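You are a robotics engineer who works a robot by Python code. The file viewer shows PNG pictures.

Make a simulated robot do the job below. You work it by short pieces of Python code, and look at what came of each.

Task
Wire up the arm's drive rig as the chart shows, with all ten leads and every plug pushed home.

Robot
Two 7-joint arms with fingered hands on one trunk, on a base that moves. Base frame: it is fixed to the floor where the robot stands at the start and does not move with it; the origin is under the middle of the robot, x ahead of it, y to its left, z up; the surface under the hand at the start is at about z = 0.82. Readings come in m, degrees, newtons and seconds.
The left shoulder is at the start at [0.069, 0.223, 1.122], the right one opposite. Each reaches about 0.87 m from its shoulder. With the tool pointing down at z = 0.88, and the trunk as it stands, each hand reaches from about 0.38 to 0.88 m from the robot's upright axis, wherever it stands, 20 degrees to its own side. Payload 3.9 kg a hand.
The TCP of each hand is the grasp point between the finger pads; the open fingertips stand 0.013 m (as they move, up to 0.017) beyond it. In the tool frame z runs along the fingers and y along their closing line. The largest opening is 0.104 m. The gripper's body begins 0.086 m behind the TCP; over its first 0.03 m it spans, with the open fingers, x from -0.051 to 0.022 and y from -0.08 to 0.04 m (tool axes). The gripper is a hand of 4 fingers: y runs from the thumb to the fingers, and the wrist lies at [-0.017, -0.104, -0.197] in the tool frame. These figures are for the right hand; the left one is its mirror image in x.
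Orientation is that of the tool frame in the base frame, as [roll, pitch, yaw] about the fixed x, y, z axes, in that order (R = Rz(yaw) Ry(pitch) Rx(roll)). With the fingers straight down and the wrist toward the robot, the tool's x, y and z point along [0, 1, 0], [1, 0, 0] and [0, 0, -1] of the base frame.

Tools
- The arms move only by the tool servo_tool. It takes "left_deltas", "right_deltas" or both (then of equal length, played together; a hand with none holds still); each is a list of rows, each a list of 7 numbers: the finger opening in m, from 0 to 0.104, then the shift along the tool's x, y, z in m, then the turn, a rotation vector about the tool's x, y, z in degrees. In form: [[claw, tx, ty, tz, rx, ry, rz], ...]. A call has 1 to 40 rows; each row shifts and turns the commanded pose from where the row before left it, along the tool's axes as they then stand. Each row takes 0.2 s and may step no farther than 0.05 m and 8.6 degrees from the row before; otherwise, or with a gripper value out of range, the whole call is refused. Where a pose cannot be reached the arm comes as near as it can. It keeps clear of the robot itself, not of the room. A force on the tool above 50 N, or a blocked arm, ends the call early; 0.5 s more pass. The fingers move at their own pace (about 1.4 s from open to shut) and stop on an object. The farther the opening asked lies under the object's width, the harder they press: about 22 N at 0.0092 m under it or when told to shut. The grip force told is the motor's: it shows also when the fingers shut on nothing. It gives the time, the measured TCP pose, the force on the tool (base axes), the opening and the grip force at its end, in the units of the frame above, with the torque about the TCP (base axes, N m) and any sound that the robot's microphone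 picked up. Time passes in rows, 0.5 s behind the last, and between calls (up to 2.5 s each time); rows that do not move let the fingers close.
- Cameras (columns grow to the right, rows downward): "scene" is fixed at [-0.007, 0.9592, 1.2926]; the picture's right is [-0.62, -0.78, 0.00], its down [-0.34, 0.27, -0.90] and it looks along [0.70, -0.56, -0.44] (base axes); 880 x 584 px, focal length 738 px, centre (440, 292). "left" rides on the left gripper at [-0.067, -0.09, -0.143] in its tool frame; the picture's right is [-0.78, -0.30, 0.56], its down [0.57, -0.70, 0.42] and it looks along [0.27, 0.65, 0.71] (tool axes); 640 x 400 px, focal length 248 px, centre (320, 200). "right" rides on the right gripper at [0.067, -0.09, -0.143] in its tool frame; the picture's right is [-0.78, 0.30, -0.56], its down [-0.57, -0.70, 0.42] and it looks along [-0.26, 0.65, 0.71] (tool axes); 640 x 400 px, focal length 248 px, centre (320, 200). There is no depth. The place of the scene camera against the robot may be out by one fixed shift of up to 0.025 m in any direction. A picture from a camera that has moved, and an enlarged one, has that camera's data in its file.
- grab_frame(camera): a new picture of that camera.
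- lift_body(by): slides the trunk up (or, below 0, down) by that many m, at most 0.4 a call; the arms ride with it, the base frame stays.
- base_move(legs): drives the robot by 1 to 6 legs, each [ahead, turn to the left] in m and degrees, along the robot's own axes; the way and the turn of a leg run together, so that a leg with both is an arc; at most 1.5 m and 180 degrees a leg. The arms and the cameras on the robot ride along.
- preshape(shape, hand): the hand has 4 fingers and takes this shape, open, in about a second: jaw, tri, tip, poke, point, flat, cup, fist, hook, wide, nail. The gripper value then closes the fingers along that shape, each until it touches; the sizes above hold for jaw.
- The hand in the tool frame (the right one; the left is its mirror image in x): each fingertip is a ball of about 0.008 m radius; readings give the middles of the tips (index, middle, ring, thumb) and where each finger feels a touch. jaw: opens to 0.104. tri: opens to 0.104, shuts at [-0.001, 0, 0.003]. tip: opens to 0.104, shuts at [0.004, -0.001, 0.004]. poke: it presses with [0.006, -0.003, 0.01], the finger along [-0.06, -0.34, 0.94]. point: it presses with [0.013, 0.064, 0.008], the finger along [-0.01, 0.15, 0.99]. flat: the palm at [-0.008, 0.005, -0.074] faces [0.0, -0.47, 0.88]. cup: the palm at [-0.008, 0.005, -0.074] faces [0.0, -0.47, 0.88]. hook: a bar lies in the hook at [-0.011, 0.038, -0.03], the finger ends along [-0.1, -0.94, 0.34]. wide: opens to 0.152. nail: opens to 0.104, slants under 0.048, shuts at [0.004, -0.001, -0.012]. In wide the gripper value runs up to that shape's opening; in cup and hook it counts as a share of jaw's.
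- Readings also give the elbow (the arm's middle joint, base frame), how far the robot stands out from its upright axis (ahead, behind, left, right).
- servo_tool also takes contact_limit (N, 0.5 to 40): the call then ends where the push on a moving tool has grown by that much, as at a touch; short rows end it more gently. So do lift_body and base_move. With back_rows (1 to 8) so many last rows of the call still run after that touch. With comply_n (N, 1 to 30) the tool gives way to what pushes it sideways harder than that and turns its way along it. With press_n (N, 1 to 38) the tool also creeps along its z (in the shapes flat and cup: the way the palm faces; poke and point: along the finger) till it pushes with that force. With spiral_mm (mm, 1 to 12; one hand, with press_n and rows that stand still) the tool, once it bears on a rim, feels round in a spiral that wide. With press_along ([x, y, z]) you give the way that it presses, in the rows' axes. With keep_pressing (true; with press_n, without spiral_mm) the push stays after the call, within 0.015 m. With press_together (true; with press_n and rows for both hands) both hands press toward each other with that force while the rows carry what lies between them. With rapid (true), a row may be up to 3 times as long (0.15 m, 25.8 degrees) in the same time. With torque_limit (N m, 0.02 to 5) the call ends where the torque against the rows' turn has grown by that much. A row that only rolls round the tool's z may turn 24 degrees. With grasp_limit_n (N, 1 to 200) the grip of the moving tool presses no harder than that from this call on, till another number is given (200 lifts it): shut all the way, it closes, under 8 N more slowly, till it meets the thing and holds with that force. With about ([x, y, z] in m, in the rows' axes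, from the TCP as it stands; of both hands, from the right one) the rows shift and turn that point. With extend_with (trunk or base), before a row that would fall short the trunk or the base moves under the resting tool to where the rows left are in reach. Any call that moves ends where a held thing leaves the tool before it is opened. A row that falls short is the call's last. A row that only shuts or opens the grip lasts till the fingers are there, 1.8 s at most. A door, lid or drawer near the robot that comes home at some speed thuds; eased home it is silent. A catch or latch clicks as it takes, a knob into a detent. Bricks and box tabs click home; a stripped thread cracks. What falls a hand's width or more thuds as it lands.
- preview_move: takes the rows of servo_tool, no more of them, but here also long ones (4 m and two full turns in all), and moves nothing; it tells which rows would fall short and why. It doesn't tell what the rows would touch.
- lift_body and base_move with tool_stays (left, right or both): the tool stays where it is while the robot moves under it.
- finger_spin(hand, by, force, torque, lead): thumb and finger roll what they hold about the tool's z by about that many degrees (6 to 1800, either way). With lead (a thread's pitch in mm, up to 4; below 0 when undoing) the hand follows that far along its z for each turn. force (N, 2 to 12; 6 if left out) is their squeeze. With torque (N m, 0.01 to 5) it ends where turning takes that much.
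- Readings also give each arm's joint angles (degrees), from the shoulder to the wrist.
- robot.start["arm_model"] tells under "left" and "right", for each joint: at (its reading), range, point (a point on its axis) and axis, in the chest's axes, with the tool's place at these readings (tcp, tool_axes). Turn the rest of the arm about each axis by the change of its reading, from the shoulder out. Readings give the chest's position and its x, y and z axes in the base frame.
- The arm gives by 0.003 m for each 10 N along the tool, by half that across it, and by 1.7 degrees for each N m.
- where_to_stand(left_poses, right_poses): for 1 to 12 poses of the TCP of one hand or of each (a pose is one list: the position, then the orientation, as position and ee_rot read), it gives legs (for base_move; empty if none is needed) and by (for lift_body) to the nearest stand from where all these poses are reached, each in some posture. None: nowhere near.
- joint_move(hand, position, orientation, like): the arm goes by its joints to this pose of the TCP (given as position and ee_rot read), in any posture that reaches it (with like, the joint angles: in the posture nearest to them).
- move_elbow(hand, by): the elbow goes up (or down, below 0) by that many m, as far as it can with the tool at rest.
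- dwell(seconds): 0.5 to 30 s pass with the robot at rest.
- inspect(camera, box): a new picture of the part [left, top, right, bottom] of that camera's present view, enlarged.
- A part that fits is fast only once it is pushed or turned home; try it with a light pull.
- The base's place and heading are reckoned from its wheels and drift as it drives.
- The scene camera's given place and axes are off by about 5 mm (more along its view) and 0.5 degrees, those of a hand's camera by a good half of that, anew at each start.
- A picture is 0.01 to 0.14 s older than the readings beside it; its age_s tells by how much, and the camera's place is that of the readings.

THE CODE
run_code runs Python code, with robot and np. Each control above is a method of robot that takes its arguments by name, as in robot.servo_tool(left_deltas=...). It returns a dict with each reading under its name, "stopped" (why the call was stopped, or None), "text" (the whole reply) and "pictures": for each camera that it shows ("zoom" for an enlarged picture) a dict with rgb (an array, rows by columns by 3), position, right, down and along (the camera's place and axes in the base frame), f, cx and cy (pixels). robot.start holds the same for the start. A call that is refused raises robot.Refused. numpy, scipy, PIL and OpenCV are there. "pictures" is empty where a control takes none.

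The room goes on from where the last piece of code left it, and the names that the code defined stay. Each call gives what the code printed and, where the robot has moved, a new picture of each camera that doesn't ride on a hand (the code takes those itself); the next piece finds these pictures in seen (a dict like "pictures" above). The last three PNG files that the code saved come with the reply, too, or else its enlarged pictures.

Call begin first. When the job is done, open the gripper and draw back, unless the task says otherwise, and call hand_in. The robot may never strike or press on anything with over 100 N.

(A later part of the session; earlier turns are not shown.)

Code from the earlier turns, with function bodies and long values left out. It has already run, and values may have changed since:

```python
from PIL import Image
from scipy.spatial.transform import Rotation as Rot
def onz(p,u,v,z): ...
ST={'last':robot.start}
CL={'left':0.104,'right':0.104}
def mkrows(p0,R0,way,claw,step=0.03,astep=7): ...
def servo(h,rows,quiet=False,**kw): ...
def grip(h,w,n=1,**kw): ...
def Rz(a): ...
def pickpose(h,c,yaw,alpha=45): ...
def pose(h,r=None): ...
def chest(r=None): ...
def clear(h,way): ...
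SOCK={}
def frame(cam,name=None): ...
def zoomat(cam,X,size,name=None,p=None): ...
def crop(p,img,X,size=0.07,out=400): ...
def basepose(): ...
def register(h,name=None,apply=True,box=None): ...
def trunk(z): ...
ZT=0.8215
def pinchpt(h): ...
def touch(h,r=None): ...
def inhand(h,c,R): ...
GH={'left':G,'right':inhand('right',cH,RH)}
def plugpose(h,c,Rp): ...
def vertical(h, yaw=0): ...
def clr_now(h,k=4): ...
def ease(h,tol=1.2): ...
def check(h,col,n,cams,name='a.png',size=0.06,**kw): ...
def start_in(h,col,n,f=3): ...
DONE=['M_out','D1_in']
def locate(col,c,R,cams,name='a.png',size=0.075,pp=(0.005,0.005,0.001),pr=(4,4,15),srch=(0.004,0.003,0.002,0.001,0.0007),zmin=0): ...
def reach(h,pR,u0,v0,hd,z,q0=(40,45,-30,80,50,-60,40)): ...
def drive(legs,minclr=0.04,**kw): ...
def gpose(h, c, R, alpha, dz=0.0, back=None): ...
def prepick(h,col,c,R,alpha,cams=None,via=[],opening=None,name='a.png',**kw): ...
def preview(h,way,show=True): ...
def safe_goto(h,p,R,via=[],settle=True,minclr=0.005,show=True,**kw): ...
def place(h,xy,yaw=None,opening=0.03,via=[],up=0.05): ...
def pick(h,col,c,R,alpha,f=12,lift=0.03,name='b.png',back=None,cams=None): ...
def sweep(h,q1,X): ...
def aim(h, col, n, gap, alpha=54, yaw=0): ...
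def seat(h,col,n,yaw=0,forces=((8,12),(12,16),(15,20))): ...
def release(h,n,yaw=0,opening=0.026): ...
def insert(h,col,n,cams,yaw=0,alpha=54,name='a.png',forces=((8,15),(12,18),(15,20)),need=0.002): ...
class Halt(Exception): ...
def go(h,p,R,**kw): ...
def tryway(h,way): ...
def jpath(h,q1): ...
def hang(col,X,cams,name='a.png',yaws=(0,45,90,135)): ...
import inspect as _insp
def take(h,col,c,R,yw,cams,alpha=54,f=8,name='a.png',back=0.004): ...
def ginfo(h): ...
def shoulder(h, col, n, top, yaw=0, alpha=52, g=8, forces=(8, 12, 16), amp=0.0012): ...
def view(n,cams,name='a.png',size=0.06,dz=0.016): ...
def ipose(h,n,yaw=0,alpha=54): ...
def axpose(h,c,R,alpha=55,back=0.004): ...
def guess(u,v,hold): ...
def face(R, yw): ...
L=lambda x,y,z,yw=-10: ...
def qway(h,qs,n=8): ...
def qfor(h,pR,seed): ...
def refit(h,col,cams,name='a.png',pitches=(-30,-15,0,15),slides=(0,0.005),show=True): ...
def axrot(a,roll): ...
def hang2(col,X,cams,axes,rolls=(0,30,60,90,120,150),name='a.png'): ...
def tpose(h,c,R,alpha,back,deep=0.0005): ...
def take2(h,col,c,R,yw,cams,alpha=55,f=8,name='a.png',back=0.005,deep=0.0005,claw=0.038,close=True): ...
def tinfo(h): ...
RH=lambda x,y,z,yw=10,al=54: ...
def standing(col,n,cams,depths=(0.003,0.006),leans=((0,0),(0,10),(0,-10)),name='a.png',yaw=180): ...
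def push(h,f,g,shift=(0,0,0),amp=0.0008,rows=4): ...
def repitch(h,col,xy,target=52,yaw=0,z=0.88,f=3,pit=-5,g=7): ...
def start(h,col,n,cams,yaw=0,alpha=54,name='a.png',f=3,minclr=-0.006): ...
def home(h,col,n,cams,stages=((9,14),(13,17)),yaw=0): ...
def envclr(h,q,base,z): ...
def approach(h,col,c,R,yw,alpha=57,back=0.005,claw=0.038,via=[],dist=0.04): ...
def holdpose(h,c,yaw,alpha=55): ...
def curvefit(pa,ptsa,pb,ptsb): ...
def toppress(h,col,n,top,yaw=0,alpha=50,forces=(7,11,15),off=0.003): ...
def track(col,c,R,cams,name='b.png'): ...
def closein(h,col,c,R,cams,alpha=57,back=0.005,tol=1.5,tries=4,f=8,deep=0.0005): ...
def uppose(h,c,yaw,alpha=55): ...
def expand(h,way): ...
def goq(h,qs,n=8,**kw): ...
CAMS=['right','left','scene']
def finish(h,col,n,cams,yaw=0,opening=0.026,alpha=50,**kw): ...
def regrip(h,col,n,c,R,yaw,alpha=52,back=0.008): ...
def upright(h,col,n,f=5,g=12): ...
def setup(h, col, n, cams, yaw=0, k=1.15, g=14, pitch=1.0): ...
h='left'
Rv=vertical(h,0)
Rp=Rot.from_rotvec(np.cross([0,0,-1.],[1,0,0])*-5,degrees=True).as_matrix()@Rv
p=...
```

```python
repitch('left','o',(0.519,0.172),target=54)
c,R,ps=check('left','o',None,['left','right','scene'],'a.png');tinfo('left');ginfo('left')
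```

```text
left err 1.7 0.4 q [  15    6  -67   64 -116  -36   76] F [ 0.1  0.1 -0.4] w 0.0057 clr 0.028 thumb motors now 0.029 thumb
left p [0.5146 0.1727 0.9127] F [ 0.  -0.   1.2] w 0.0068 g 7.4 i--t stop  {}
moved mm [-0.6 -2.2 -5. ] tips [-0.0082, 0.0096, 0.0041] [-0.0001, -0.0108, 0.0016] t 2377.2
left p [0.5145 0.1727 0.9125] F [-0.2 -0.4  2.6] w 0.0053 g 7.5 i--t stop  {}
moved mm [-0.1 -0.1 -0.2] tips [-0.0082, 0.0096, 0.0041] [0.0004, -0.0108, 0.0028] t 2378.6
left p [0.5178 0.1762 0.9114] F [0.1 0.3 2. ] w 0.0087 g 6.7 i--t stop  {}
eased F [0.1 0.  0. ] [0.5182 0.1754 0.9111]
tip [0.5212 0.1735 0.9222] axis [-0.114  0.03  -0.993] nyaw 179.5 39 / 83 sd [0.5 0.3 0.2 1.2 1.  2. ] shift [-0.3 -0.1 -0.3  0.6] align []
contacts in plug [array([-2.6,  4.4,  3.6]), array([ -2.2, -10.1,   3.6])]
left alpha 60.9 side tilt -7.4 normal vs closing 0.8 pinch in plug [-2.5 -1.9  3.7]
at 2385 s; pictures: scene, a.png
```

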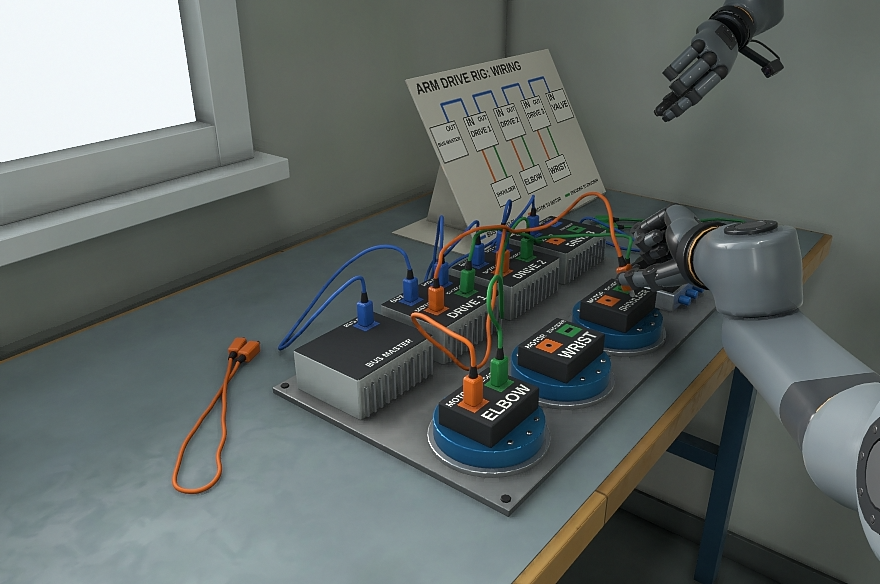

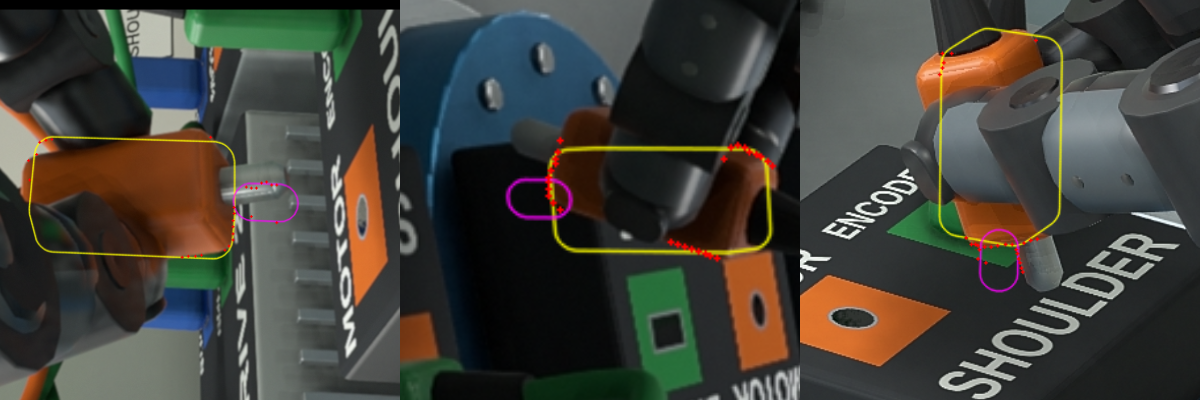

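```python
c,R=refit('left','o',['left','right','scene'],pitches=(-30,-15,0,15,30));tinfo('left');print(R[:,0],c)
```

```text
[52, 51, 56, 45, 59, 52, -11, 0, 10, 9]
left alpha 78.1 side tilt -3.0 normal vs closing 6.6 pinch in plug [-1.5 -0.2  1.7]
contacts in plug [array([-1.3,  6. ,  2.1]), array([-1.9, -8.4,  1. ])]
[-0.4085 -0.0363 -0.912 ] [0.5188 0.1752 0.923 ]
at 2388 s; pictures: a.png
```

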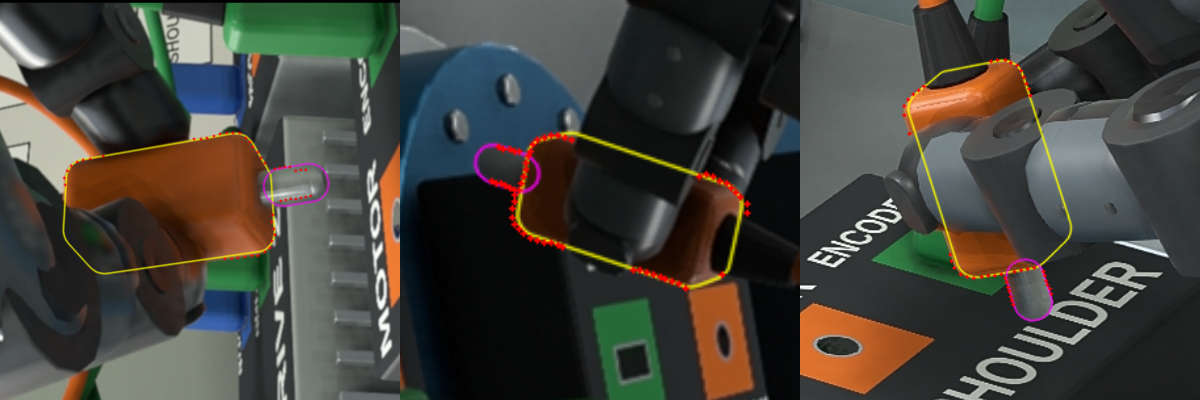

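```python
h='left'
p,Rt=aim(h,'o','S_mot',0.012,78,0);print(p)
p2,R2=aim(h,'o','S_mot',-0.0095,78,0)
way=expand(h,[(p,Rt),(p2,R2)]);print(preview(h,way,show=False)['text'][:40],clear(h,way)[0])
out=start(h,'o','S_mot',['left','right','scene'],yaw=0,alpha=80)
```

```text
[0.5413 0.1657 0.9226]
every row is in reach
left fingertips at (np.float64(-0.0), 'thumb', 'motors', 3, 4)
left err 2.4 0.6 q [  25    7  -72   60 -112  -37   78] F [ 0.3  0.5 -0.2] w 0.0063 clr 0.021 thumb motors now 0.022 thumb
tip [-0.6  1.1 11.3] axis [-0.042  0.02  -0.999] nyaw -179.0 92 / 136 sd [0.4 0.3 0.2 0.6 0.4 1.6] shift [-0.5 -0.4 -1.1  0.2] align [None, None, array([-0.2, -0.2])]
tip [-0.7  0.4  4.3] axis [ 0.023 -0.015 -1.   ] nyaw -178.5 83 / 128 sd [0.4 0.3 0.2 0.7 0.5 1.5] shift [-0.7  0.2 -0.7  0.4] align [None, None, None]
[(np.float64(0.013), 'thumb', 'motors'), (np.float64(0.019), 'cam', 'table')]
NOT ALIGNED
at 2394 s; pictures: scene, a.png
```

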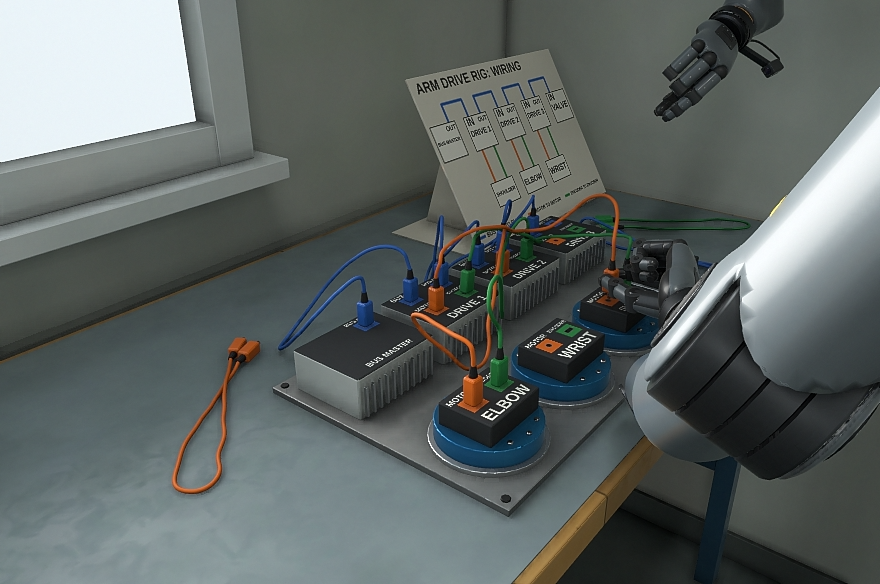

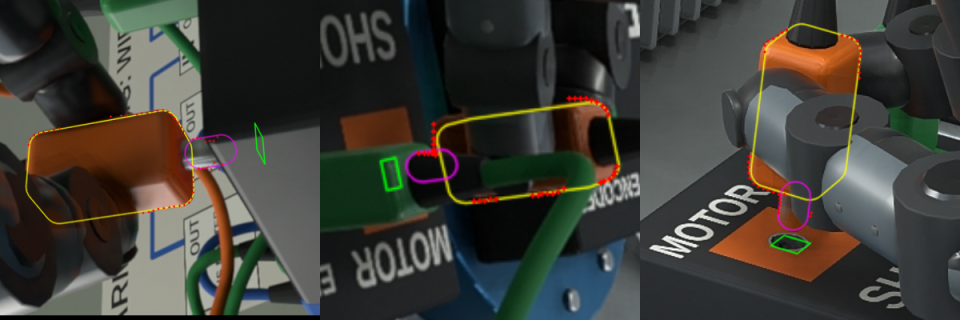

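```python
r=start_in(h,'o','S_mot',3)
c,R=standing('o','S_mot',['left','scene'],depths=(0.001,0.004),leans=((0,0),(0,6)),name='a.png',yaw=180);clr_now(h,3)
```

```text
left p [0.5419 0.1651 0.908 ] F [ 0.  -0.1  3. ] w 0.0071 g 10.8 i--t stop  {}
moved mm [ 1.1  0.2 -8.3] planned [ 1.4 -0.9  0. ]
[32, 0, 30, 8]
tip [-0.4  1.1 -2.1] axis [-0.01   0.112 -0.994] nyaw 178.2 48 / 64
[(np.float64(0.005), 'thumb', 'motors'), (np.float64(0.012), 'cam', 'table'), (np.float64(0.015), 'cam', 'table')]
at 2398 s; pictures: scene, a.png
```

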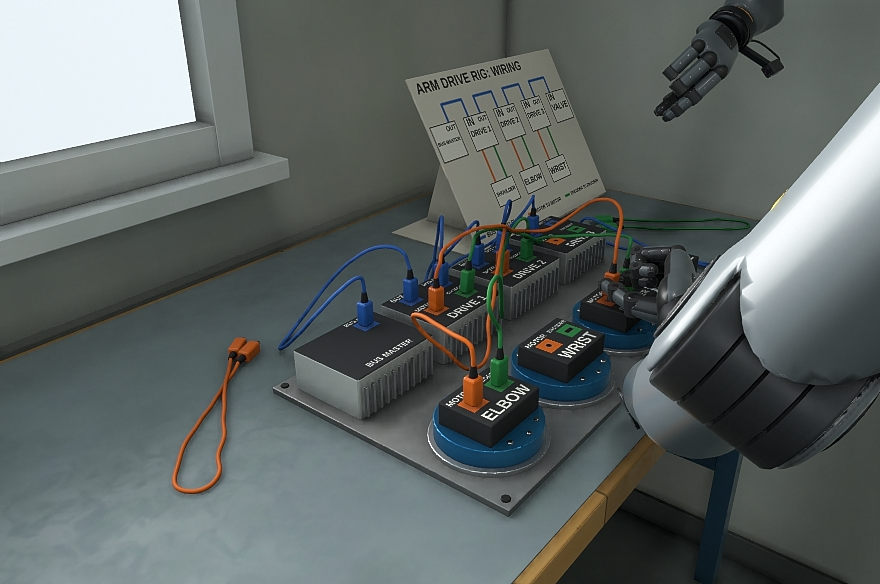

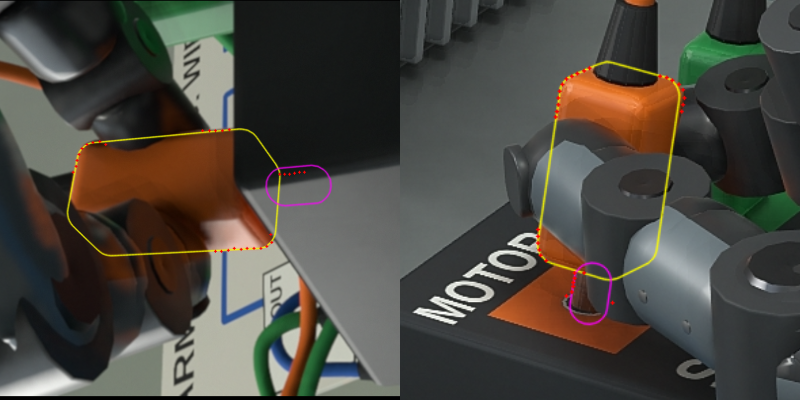

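```python
def pitchin(h,turn,yaw=0,f=3,g=7,shift=(0,0,0)):
    d=Rz(yaw)@[1,0,0];ax=np.cross([0,0,-1.],d);p0,R0=pose(h);i,t=pinchpt(h);pin=(i+t)/2;way=[];shift=np.array(shift,float)
    for s in np.linspace(0,1,14)[1:]:
        Q=Rot.from_rotvec(-ax*turn*s,degrees=True).as_matrix();way.append((pin+Q@(p0-pin)+shift*min(1,3*s),Q@R0))
    way+=[way[-1]]*2
    print(preview(h,way,show=False)['text'][:25],clear(h,way)[0])
    return servo(h,mkrows(p0,R0,way,CL[h]),press_n=f,press_along=[float(x) for x in way[6][1].T@[0,0,-1.]],grasp_limit_n=g)
i,t=pinchpt(h);print('index',((i-SOCK['S_mot'])*1000).round(1),'thumb',((t-SOCK['S_mot'])*1000).round(1))
r=pitchin(h,22,shift=(0,0.002,0))
i,t=pinchpt(h);print('index',((i-SOCK['S_mot'])*1000).round(1),'thumb',((t-SOCK['S_mot'])*1000).round(1))
c,R=standing('o','S_mot',['left','right','scene'],depths=(0.002,0.005),leans=((0,0),(0,6),(10,0),(-10,0)),name='a.png',yaw=180);clr_now(h,3)
```

```text
index [ -2.4 -12.2  23.2] thumb [ 0.3  9.7 25.5]
every row is in reach
lef (np.float64(0.006), 'thumb', 'motors', 0, 15)
left p [0.5459 0.1671 0.9088] F [1.  0.2 3.5] w 0.0053 g 6.8 i--t stop  {}
index [ -0.6 -10.7  24.1] thumb [ 2.6 11.6 24.1]
[46, 44, 41, 30, 44, 52, 43, 21]
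tip [ 0.2  0.7 -3.4] axis [-0.02   0.021 -1.   ] nyaw -171.4 76 / 100
[(np.float64(0.021), 'thumb', 'motors'), (np.float64(0.045), 'palm', 'motors'), (np.float64(0.059), 'fore', 'motors')]
at 2401 s; pictures: scene, a.png
```

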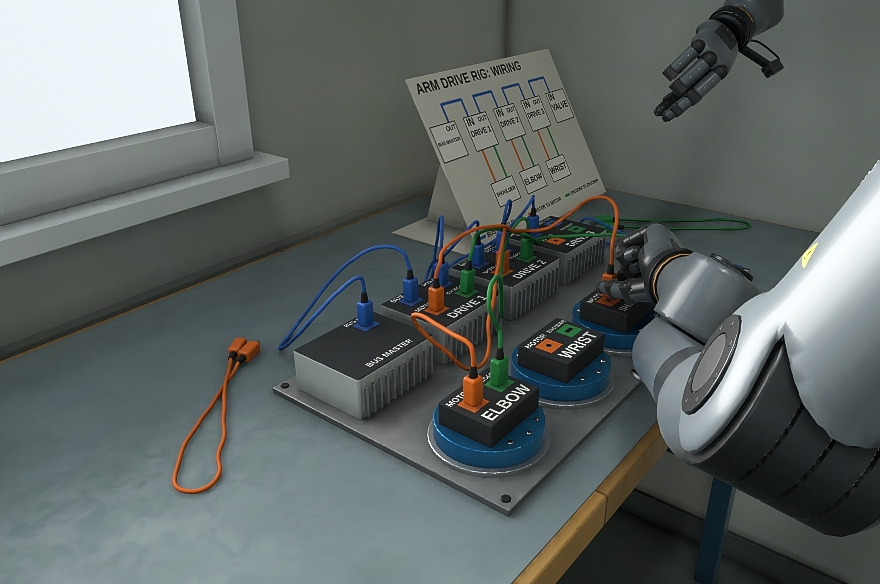

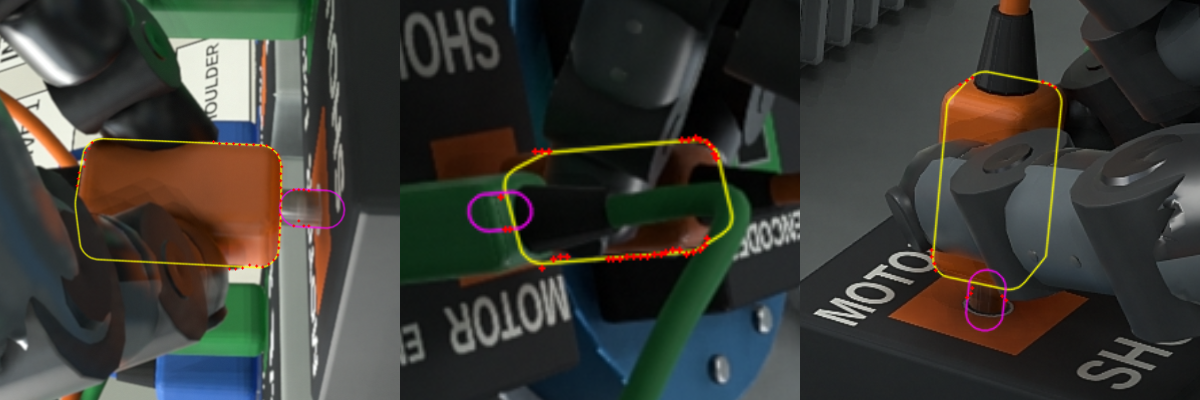

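```python
GH[h]=inhand(h,c,R)
r=grip(h,0,1,grasp_limit_n=16,quiet=True)
r=push(h,11,17,(-0.0005,0.001,0),amp=0.0006)
c,R=standing('o','S_mot',['left','scene'],depths=(0.005,0.009),leans=((0,0),(0,6)),name='a.png',yaw=185);clr_now(h,3)
i,t=pinchpt(h);print('index',((i-SOCK['S_mot'])*1000).round(1),'thumb',((t-SOCK['S_mot'])*1000).round(1))
```

```text
left p [0.5428 0.1672 0.906 ] F [ 1.  -1.  11.4] w 0.0046 g 17.3 i--t stop  {}
moved mm [-2.9  0.3 -2.4]
[13, 19, 5, 10]
tip [-0.   1.6 -2.6] axis [ 0.048  0.009 -0.999] nyaw -176.4 36 / 53
[(np.float64(0.017), 'thumb', 'motors'), (np.float64(0.043), 'palm', 'motors'), (np.float64(0.059), 'fore', 'motors')]
index [-3.8 -9.3 22.3] thumb [-0.5 11.5 21.6]
at 2405 s; pictures: scene, a.png
```

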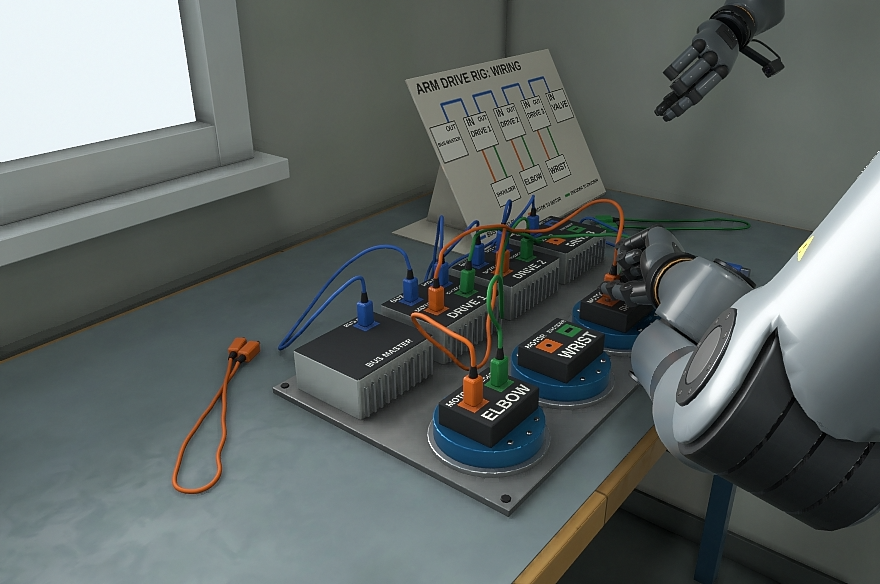

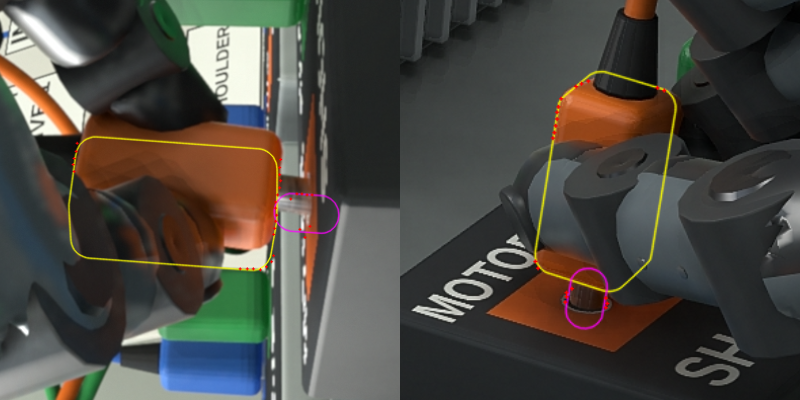

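```python
ease(h,tol=3)
grip(h,0,1,grasp_limit_n=11,quiet=True)
i,t=pinchpt(h);print('index',((i-SOCK['S_mot'])*1000).round(1),'thumb',((t-SOCK['S_mot'])*1000).round(1),touch(h))
view('S_mot',CAMS,'b.png')
c,R=standing('o','S_mot',['left','scene'],depths=(0.003,0.005),leans=((0,0),(0,6),(-8,0),(8,0),(-8,6),(8,6)),name='a.png',yaw=190)
GH[h]=inhand(h,c,R);tinfo(h);ginfo(h)
```

```text
eased F [ 1.3 -0.2  2.2] [0.5434 0.1693 0.9072]
index [-1.8 -7.7 23. ] thumb [-0.7 14.4 20.3] [[-0.0072, 0.0082, 0.0042], None, None, [-0.0021, -0.0065, 0.003]]
[48, 48, 39, 41, 33, 25, 45, 50, 37, 39, 35, 39]
tip [ 0.1 -0.9 -4.9] axis [-0.019 -0.046 -0.999] nyaw -173.8 56 / 62
contacts in plug [array([-2.7,  6. ,  3.1]), array([-2.7, -9.3,  0.3])]
left alpha 59.5 side tilt -3.9 normal vs closing 12.6 pinch in plug [-2.9 -3.9  1.4]
at 2408 s; pictures: scene, b.png, a.png
```

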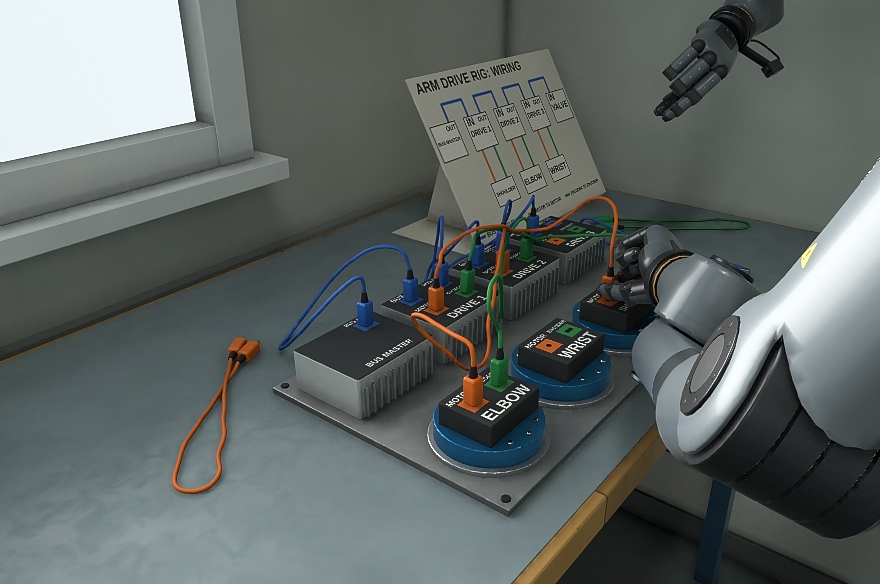

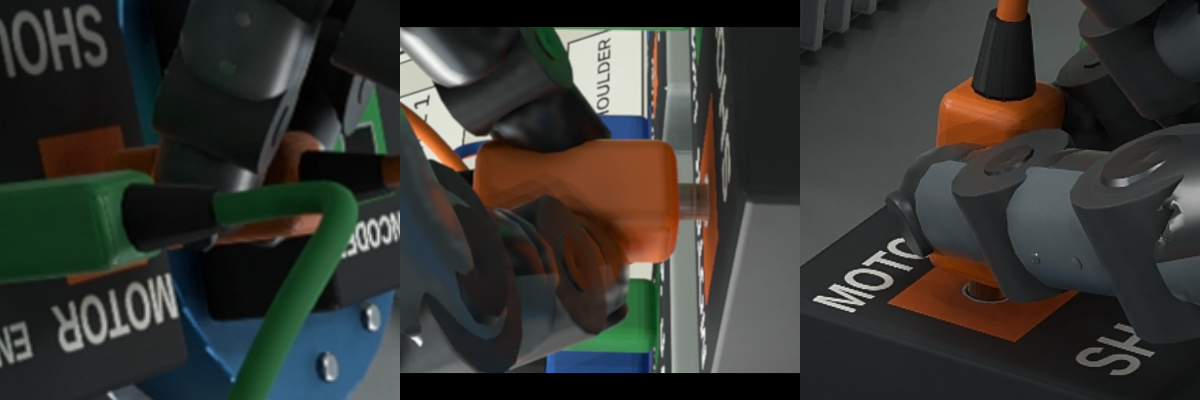

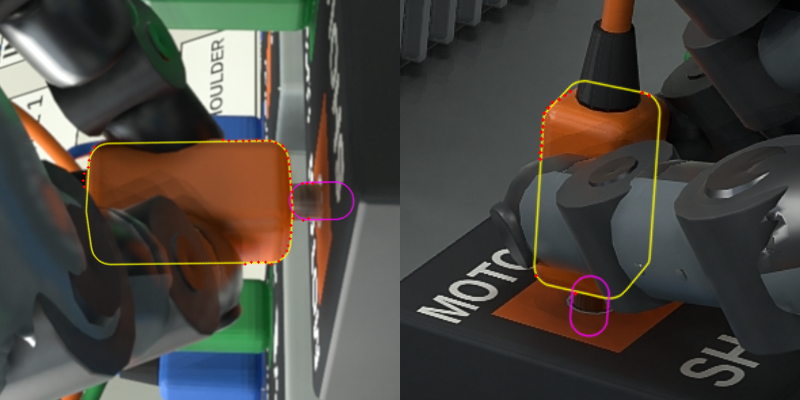

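```python
r=push(h,12,17,(0.0012,0.0015,0),amp=0.0006)
c,R=standing('o','S_mot',['left','scene'],depths=(0.005,0.009),leans=((0,0),(0,6)),name='a.png',yaw=186);clr_now(h,3)
i,t=pinchpt(h);print('index',((i-SOCK['S_mot'])*1000).round(1),'thumb',((t-SOCK['S_mot'])*1000).round(1))
```

```text
left p [0.5434 0.1679 0.9004] F [-0.1 -0.6 10.7] w 0.0046 g 16.7 i--t stop  {'heard': 'snap'}
moved mm [-0.  -1.7 -7. ]
[23, 35, 22, 34]
tip [-1.4 -0.3 -9. ] axis [-0.05  -0.04  -0.998] nyaw -178.1 42 / 49
[(np.float64(0.013), 'thumb', 'motors'), (np.float64(0.038), 'palm', 'motors'), (np.float64(0.054), 'fore', 'motors')]
index [-1.8 -9.4 16.1] thumb [-1.3 12.1 16.1]
at 2411 s; pictures: scene, a.png
```

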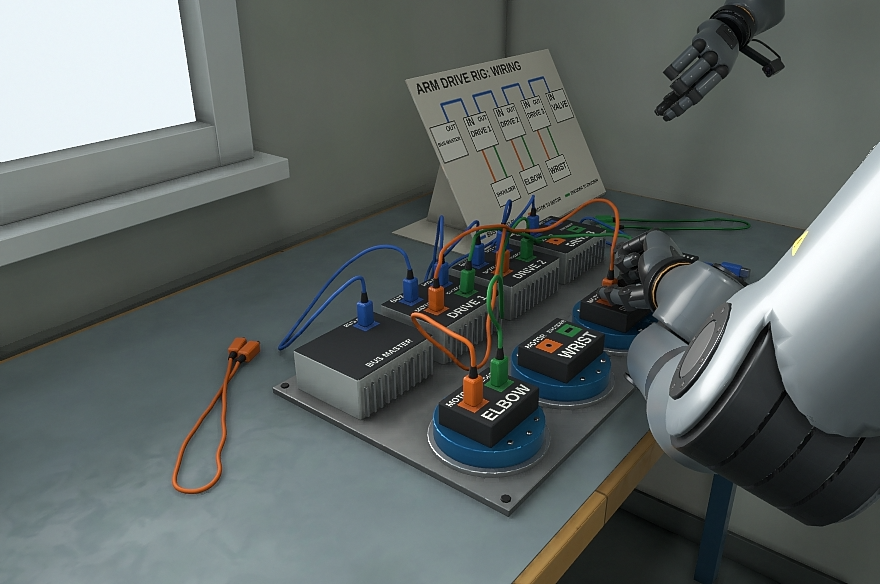

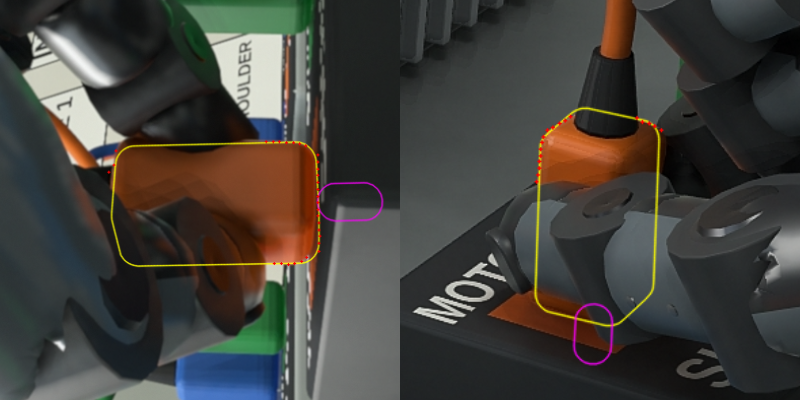

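```python
release('left','S_mot',yaw=0,opening=0.024)
r=safe_goto('left',*L(.52,.32,1.10,-10),step=0.02)
view('S_mot',['scene','right'],'a.png')
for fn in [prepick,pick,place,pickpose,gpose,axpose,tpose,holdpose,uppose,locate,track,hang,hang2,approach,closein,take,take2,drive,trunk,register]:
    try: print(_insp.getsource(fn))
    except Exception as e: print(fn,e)
```

```text
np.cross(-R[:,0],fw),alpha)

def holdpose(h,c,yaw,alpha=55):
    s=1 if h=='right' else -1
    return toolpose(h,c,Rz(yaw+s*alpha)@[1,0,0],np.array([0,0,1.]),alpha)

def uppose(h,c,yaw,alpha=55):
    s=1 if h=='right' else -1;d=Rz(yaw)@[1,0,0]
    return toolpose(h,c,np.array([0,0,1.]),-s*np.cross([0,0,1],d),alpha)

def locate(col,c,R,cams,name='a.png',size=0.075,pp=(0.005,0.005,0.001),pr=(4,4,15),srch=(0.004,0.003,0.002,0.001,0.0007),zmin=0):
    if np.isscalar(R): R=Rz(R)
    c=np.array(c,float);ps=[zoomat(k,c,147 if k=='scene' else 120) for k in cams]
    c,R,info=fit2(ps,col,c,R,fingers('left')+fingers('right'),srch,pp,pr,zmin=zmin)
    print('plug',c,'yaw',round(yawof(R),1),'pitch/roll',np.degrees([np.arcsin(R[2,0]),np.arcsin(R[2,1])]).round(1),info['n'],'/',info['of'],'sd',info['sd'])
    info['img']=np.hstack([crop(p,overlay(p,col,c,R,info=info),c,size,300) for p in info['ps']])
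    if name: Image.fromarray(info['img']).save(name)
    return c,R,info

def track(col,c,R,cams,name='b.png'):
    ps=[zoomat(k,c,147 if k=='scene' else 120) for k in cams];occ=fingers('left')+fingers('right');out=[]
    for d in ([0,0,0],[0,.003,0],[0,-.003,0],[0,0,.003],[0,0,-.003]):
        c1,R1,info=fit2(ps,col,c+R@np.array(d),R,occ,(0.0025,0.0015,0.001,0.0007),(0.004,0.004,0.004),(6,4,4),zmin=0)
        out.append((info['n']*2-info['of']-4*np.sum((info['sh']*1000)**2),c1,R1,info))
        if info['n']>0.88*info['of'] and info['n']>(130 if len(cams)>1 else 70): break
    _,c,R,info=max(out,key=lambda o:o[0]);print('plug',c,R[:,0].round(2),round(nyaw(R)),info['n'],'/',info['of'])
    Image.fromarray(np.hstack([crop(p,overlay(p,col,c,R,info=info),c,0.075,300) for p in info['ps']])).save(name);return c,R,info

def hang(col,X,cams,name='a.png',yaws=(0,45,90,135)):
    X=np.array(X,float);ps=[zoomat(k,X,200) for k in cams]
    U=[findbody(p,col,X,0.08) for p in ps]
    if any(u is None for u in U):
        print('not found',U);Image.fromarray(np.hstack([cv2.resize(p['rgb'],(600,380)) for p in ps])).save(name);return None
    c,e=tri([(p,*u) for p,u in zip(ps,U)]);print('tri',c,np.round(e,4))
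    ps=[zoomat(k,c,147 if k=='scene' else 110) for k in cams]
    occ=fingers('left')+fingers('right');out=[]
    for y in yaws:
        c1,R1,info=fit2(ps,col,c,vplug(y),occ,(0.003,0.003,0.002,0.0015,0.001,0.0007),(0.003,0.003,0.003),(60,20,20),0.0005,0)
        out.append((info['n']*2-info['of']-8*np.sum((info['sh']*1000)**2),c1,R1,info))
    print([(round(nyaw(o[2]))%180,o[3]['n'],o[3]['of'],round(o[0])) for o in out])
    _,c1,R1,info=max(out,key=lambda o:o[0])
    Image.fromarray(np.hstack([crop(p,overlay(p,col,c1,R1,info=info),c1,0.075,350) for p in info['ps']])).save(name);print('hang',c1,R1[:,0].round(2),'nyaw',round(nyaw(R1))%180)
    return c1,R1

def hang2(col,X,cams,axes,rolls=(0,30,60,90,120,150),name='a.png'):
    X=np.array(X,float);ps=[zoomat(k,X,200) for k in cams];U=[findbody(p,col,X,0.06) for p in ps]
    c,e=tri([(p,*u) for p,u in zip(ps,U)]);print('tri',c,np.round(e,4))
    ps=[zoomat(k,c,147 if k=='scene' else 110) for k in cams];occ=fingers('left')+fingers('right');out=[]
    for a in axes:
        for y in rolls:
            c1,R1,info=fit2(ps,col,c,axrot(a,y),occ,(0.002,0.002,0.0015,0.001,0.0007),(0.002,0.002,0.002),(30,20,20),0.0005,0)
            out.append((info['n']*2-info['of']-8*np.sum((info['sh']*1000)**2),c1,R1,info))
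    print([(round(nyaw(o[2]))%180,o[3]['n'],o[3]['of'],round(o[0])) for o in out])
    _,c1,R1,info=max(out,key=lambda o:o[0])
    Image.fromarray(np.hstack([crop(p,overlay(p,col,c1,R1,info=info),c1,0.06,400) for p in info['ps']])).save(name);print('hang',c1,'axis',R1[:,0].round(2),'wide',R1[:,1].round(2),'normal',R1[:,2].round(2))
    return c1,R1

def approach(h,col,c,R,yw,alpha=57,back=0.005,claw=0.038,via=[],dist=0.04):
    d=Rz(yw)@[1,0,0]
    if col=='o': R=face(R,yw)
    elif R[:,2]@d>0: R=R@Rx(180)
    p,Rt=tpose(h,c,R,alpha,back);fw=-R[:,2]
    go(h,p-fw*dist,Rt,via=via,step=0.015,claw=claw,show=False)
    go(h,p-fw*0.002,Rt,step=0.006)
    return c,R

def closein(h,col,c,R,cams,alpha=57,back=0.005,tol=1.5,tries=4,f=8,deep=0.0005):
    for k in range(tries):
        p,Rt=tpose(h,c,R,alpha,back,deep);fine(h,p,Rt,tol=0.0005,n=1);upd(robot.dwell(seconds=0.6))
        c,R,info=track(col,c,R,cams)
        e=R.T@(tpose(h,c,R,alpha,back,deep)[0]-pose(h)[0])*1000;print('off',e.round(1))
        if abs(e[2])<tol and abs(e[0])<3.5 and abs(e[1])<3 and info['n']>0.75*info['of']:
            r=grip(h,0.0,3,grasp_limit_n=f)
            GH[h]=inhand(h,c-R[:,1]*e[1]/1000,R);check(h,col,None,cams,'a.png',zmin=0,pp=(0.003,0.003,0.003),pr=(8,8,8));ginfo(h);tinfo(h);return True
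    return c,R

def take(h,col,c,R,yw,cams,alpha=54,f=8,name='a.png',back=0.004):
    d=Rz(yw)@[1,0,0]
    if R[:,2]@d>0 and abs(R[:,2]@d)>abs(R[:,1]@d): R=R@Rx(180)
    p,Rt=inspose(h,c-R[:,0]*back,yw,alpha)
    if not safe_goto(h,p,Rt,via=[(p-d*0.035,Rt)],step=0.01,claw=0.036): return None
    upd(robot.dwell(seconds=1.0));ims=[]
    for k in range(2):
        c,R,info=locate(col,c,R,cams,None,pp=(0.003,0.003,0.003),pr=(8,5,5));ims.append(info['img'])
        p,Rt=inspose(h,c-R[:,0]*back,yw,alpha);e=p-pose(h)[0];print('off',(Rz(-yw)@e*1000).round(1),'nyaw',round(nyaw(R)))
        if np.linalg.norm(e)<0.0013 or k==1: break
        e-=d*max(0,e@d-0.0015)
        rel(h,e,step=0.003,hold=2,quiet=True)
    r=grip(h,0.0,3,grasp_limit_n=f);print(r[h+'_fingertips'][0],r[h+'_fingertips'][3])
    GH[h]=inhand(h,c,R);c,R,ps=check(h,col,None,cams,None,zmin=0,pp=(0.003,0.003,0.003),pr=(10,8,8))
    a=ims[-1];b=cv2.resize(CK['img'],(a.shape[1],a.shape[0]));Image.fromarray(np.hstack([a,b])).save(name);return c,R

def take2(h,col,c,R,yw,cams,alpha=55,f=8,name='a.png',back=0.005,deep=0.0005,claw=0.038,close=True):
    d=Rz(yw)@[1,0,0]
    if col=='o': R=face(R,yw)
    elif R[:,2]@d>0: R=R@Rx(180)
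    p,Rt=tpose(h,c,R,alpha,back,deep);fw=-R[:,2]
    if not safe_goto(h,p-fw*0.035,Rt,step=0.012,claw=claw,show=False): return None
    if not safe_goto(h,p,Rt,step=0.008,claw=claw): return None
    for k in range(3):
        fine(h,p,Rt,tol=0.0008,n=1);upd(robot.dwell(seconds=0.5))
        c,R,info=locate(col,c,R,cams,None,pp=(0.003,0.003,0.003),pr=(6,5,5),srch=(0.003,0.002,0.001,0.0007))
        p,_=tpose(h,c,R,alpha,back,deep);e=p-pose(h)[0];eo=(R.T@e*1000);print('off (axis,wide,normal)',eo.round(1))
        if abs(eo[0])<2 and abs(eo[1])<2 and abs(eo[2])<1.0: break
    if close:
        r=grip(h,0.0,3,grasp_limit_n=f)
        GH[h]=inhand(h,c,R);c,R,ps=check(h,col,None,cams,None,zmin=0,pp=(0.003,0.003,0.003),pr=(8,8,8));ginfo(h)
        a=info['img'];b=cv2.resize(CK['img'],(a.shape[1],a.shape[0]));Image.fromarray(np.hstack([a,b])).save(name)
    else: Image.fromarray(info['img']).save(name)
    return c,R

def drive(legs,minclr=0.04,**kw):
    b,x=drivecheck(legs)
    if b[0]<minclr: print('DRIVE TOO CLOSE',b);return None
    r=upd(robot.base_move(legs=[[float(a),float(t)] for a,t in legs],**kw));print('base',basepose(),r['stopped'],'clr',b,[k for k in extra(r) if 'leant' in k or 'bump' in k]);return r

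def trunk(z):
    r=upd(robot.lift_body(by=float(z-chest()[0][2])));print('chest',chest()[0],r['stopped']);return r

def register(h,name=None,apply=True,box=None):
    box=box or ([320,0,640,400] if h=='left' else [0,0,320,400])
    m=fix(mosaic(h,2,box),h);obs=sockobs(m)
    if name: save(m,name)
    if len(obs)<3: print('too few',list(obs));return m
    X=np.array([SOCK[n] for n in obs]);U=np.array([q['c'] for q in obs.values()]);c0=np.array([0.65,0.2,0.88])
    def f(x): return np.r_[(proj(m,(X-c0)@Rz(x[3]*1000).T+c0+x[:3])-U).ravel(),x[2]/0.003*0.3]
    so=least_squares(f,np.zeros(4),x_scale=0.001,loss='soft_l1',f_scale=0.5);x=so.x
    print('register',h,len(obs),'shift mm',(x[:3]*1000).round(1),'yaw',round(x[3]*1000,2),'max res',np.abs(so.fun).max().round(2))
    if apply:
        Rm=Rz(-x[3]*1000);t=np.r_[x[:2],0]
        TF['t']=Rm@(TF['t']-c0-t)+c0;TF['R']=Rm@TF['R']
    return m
at 2421 s; pictures: scene, a.png
```

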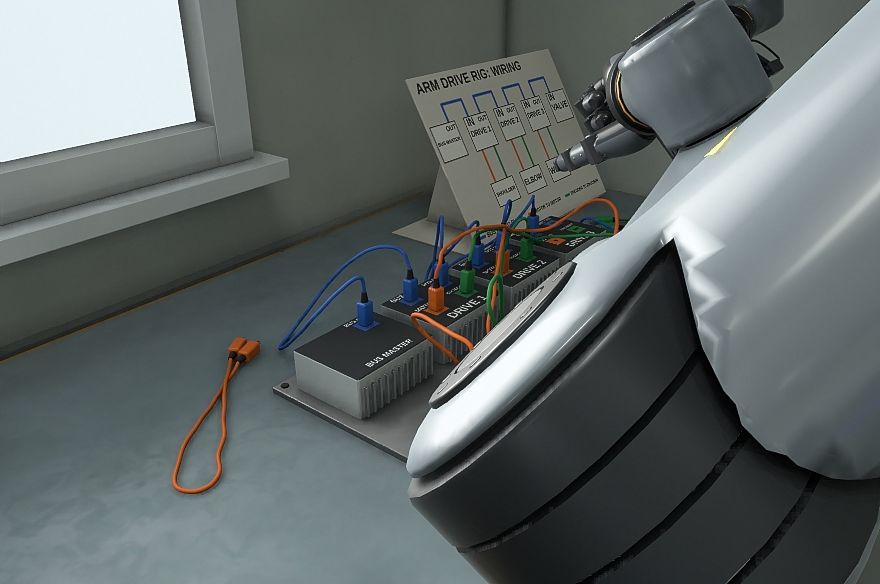

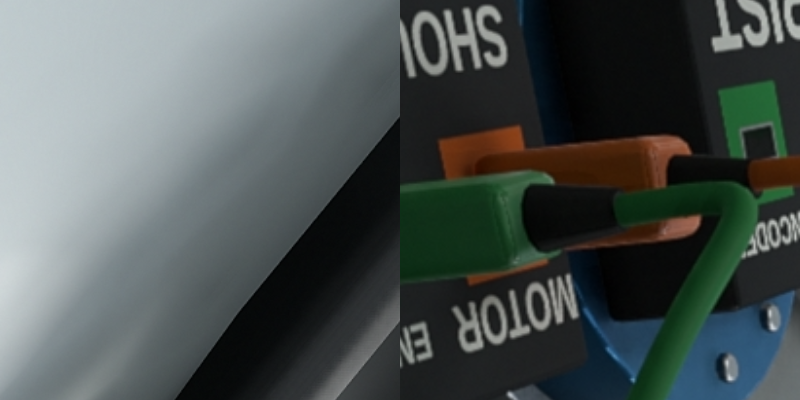

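```python
print(DONE)
for h in ('left','right'): print(h,pose(h)[0],np.round(ST['last'][h+'_joint angles']),ST['last'].get(h+'_elbow'))
```

```text
['M_out', 'D1_in', 'D1_out', 'D2_in', 'D3_in', 'D2_out', 'D2_mot', 'E_mot', 'E_enc', 'D2_enc', 'D1_enc', 'S_enc', 'D1_mot', 'S_mot']
left [0.5189 0.3205 1.105 ] [ 24.  47. -65. 131. -14. -38.   3.] [0.0598, 0.8092, 1.1647]
right [ 0.6032 -0.0786  1.0658] [  29.   66.  -17.   56.  131.  -97. -143.] [0.2719, -0.0427, 1.2692]
at 2421 s; pictures: none, as the robot has not moved
```

```python
r=safe_goto('left',*L(.74,.52,1.06,-10),step=0.025)
ims=[]
for k in ('scene','left'):
    p=zoomat(k,np.array([0.86,0.47,0.83]),147 if k=='scene' else 100);ims.append(crop(p,p['rgb'],np.array([0.86,0.47,0.83]),0.12,550))
Image.fromarray(np.hstack(ims)).save('a.png')
p=frame('left');Image.fromarray(p['rgb']).resize((960,600)).save('b.png')
```

```text
left err 1.7 0.3 q [ 43  63 -68  92  10   9   3] F [0.1 0.1 0.1] w 0.0269 clr 0.171 thumb plugs now 0.201 thumb
at 2425 s; pictures: scene, a.png, b.png
```

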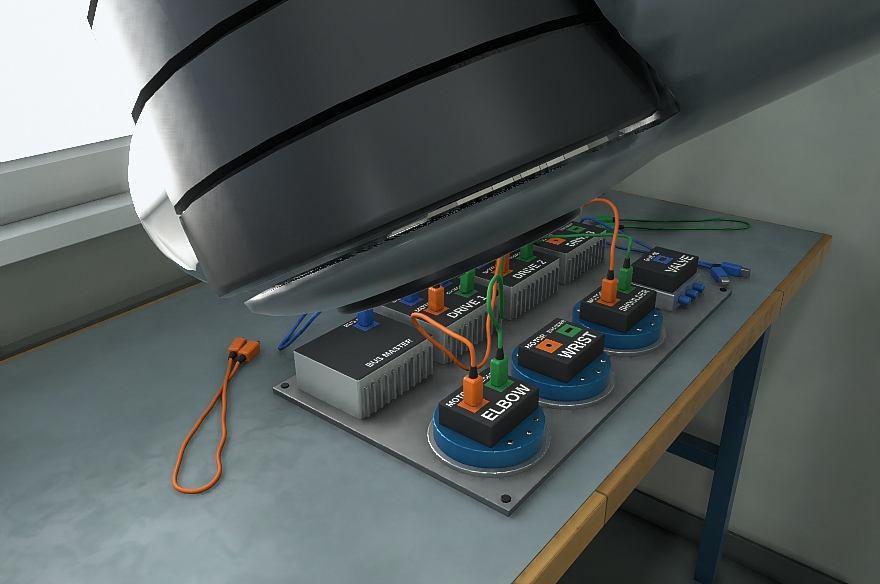

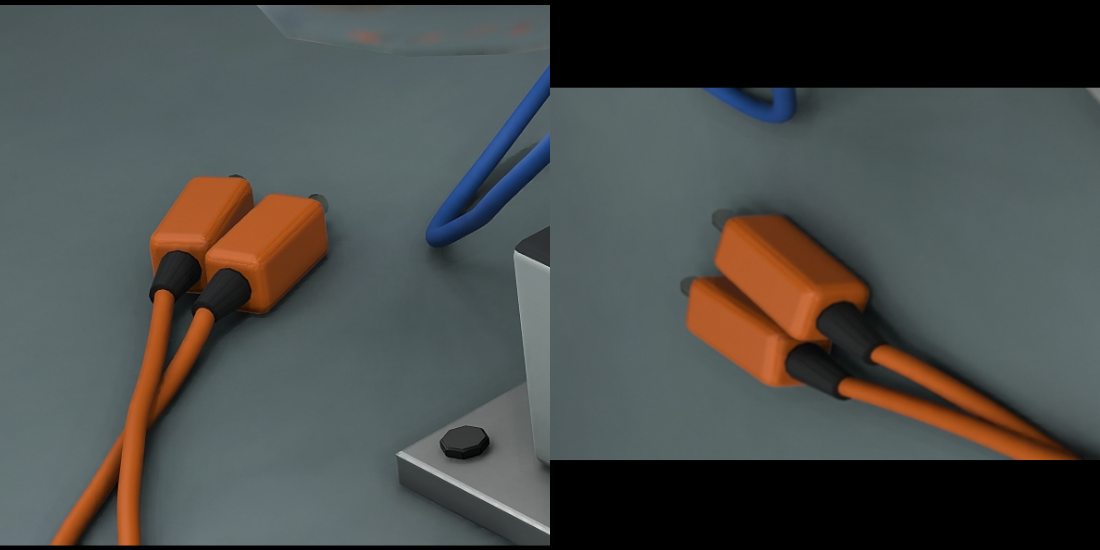

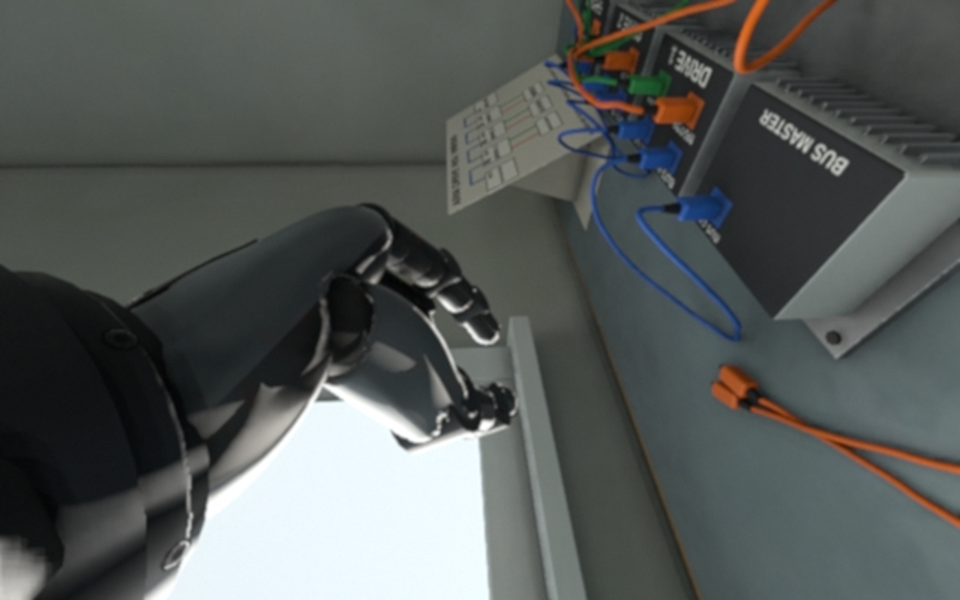

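```python
ps=frame('scene')
for uv in [(236,346),(250,349),(222,385),(190,491)]: print(onz(ps,*uv,ZT+0.007))
```

```text
[0.8951 0.4652 0.8285]
[0.8754 0.4592 0.8285]
[0.8353 0.5303 0.8285]
[0.7107 0.6577 0.8285]
at 2425 s; pictures: none, as the robot has not moved
```

```python
cF,RF,i1=locate('o',[0.893,0.468,ZT+0.0073],-47,['left','scene'],'a.png',pp=(0.005,0.005,0.0004),pr=(2,2,15))
cN,RN,i2=locate('o',[0.875,0.459,ZT+0.0073],-60,['left','scene'],'b.png',pp=(0.005,0.005,0.0004),pr=(2,2,15))
for u0 in (0.056,0.10,0.137):
  for z in (1.2,1.25,1.3):
    print(u0,z,reach('left',pickpose('left',[0.893,0.468,ZT+0.023],-50,57),u0,0.37,0,z),reach('left',gpose('left',cN,RN,57),u0,0.37,0,z))
```

```text
plug [0.889  0.4672 0.8288] yaw -56.7 pitch/roll [-0.1 -0.2] 101 / 107 sd [0.5 0.3 0.4 0.9 1.  0.4]
plug [0.8706 0.4637 0.8288] yaw -67.7 pitch/roll [ 0.6 -0.2] 107 / 114 sd [0.4 0.3 0.4 0.8 1.1 0.6]
0.056 1.2 ([74, 8, -97, 20, 66, -39, 117], 1) ([57, 12, -42, 36, 27, -43, 85], 0)
0.056 1.25 ([72, 3, -129, 15, 93, -30, 122], 19) ([70, 10, -108, 21, 84, -22, 96], 3)
0.056 1.3 ([64, 0, -134, 6, 97, -27, 120], 59) ([68, 7, -129, 20, 90, -14, 110], 23)
0.1 1.2 ([50, 11, -36, 49, 6, -59, 109], 0) ([45, 18, -37, 59, 18, -52, 90], 0)
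0.1 1.25 ([51, 7, -38, 36, 4, -49, 112], 0) ([45, 14, -39, 49, 17, -44, 90], 0)
0.1 1.3 ([64, 5, -99, 18, 53, -32, 129], 0) ([49, 9, -43, 31, 18, -32, 91], 0)
0.137 1.2 ([41, 13, -34, 64, 2, -65, 109], 0) ([37, 20, -36, 72, 14, -57, 92], 0)
0.137 1.25 ([41, 10, -35, 55, -2, -58, 111], 0) ([36, 17, -37, 64, 11, -50, 92], 0)
0.137 1.3 ([42, 6, -36, 42, -4, -48, 115], 0) ([37, 13, -38, 52, 9, -41, 93], 0)
at 2425 s; pictures: a.png, b.png
```

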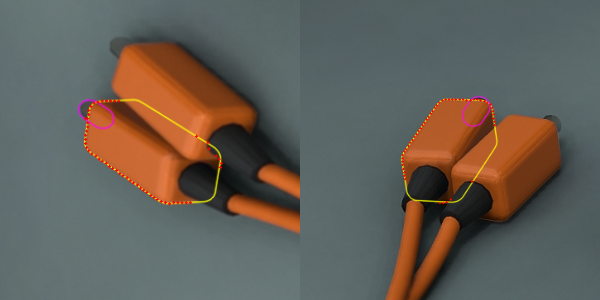

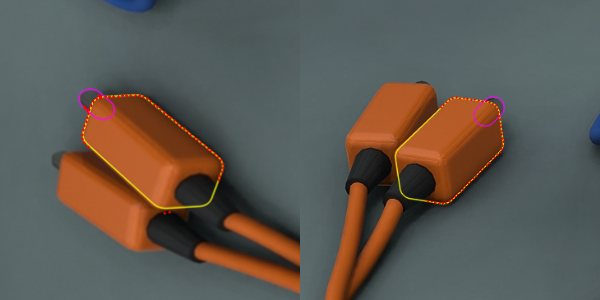

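```python
r=safe_goto('right',*RH(.52,.06,1.20,15,45),step=0.025)
r=safe_goto('left',*L(.70,.54,1.16,-25),step=0.025)
trunk(1.24)
r=drive([[0.06,0]])
for h in ('left','right'): print(h,pose(h)[0],np.round(ST['last'][h+'_joint angles']));clr_now(h,2)
```

```text
right err 2.3 0.0 q [-38  80  40 128 133 -46 -99] F [-0.2  0.2 -0.3] w 0.0268 clr 0.196 wrist wallR now 0.265 elbow
left err 2.0 0.2 q [ 58  79 -80  96   5  31  16] F [-0.4 -0.1  0.3] w 0.0269 clr 0.209 fore pole now 0.217 wrist
chest [0.0557 0.3711 1.2372] None
base [ 0.1198  0.3703 -0.4143] None clr (np.float64(0.194), 'left mcp', 'plugs') []
left [0.7613 0.54   1.0477] [ 60.  80. -82.  97.   5.  31.  16.]
[(np.float64(0.194), 'fore', 'pole'), (np.float64(0.195), 'fore', 'pole')]
right [0.5797 0.0621 1.0847] [ -39.   80.   41.  128.  134.  -46. -100.]
[(np.float64(0.198), 'thumb', 'plugs'), (np.float64(0.209), 'palm', 'plugs')]
at 2433 s; pictures: scene
```

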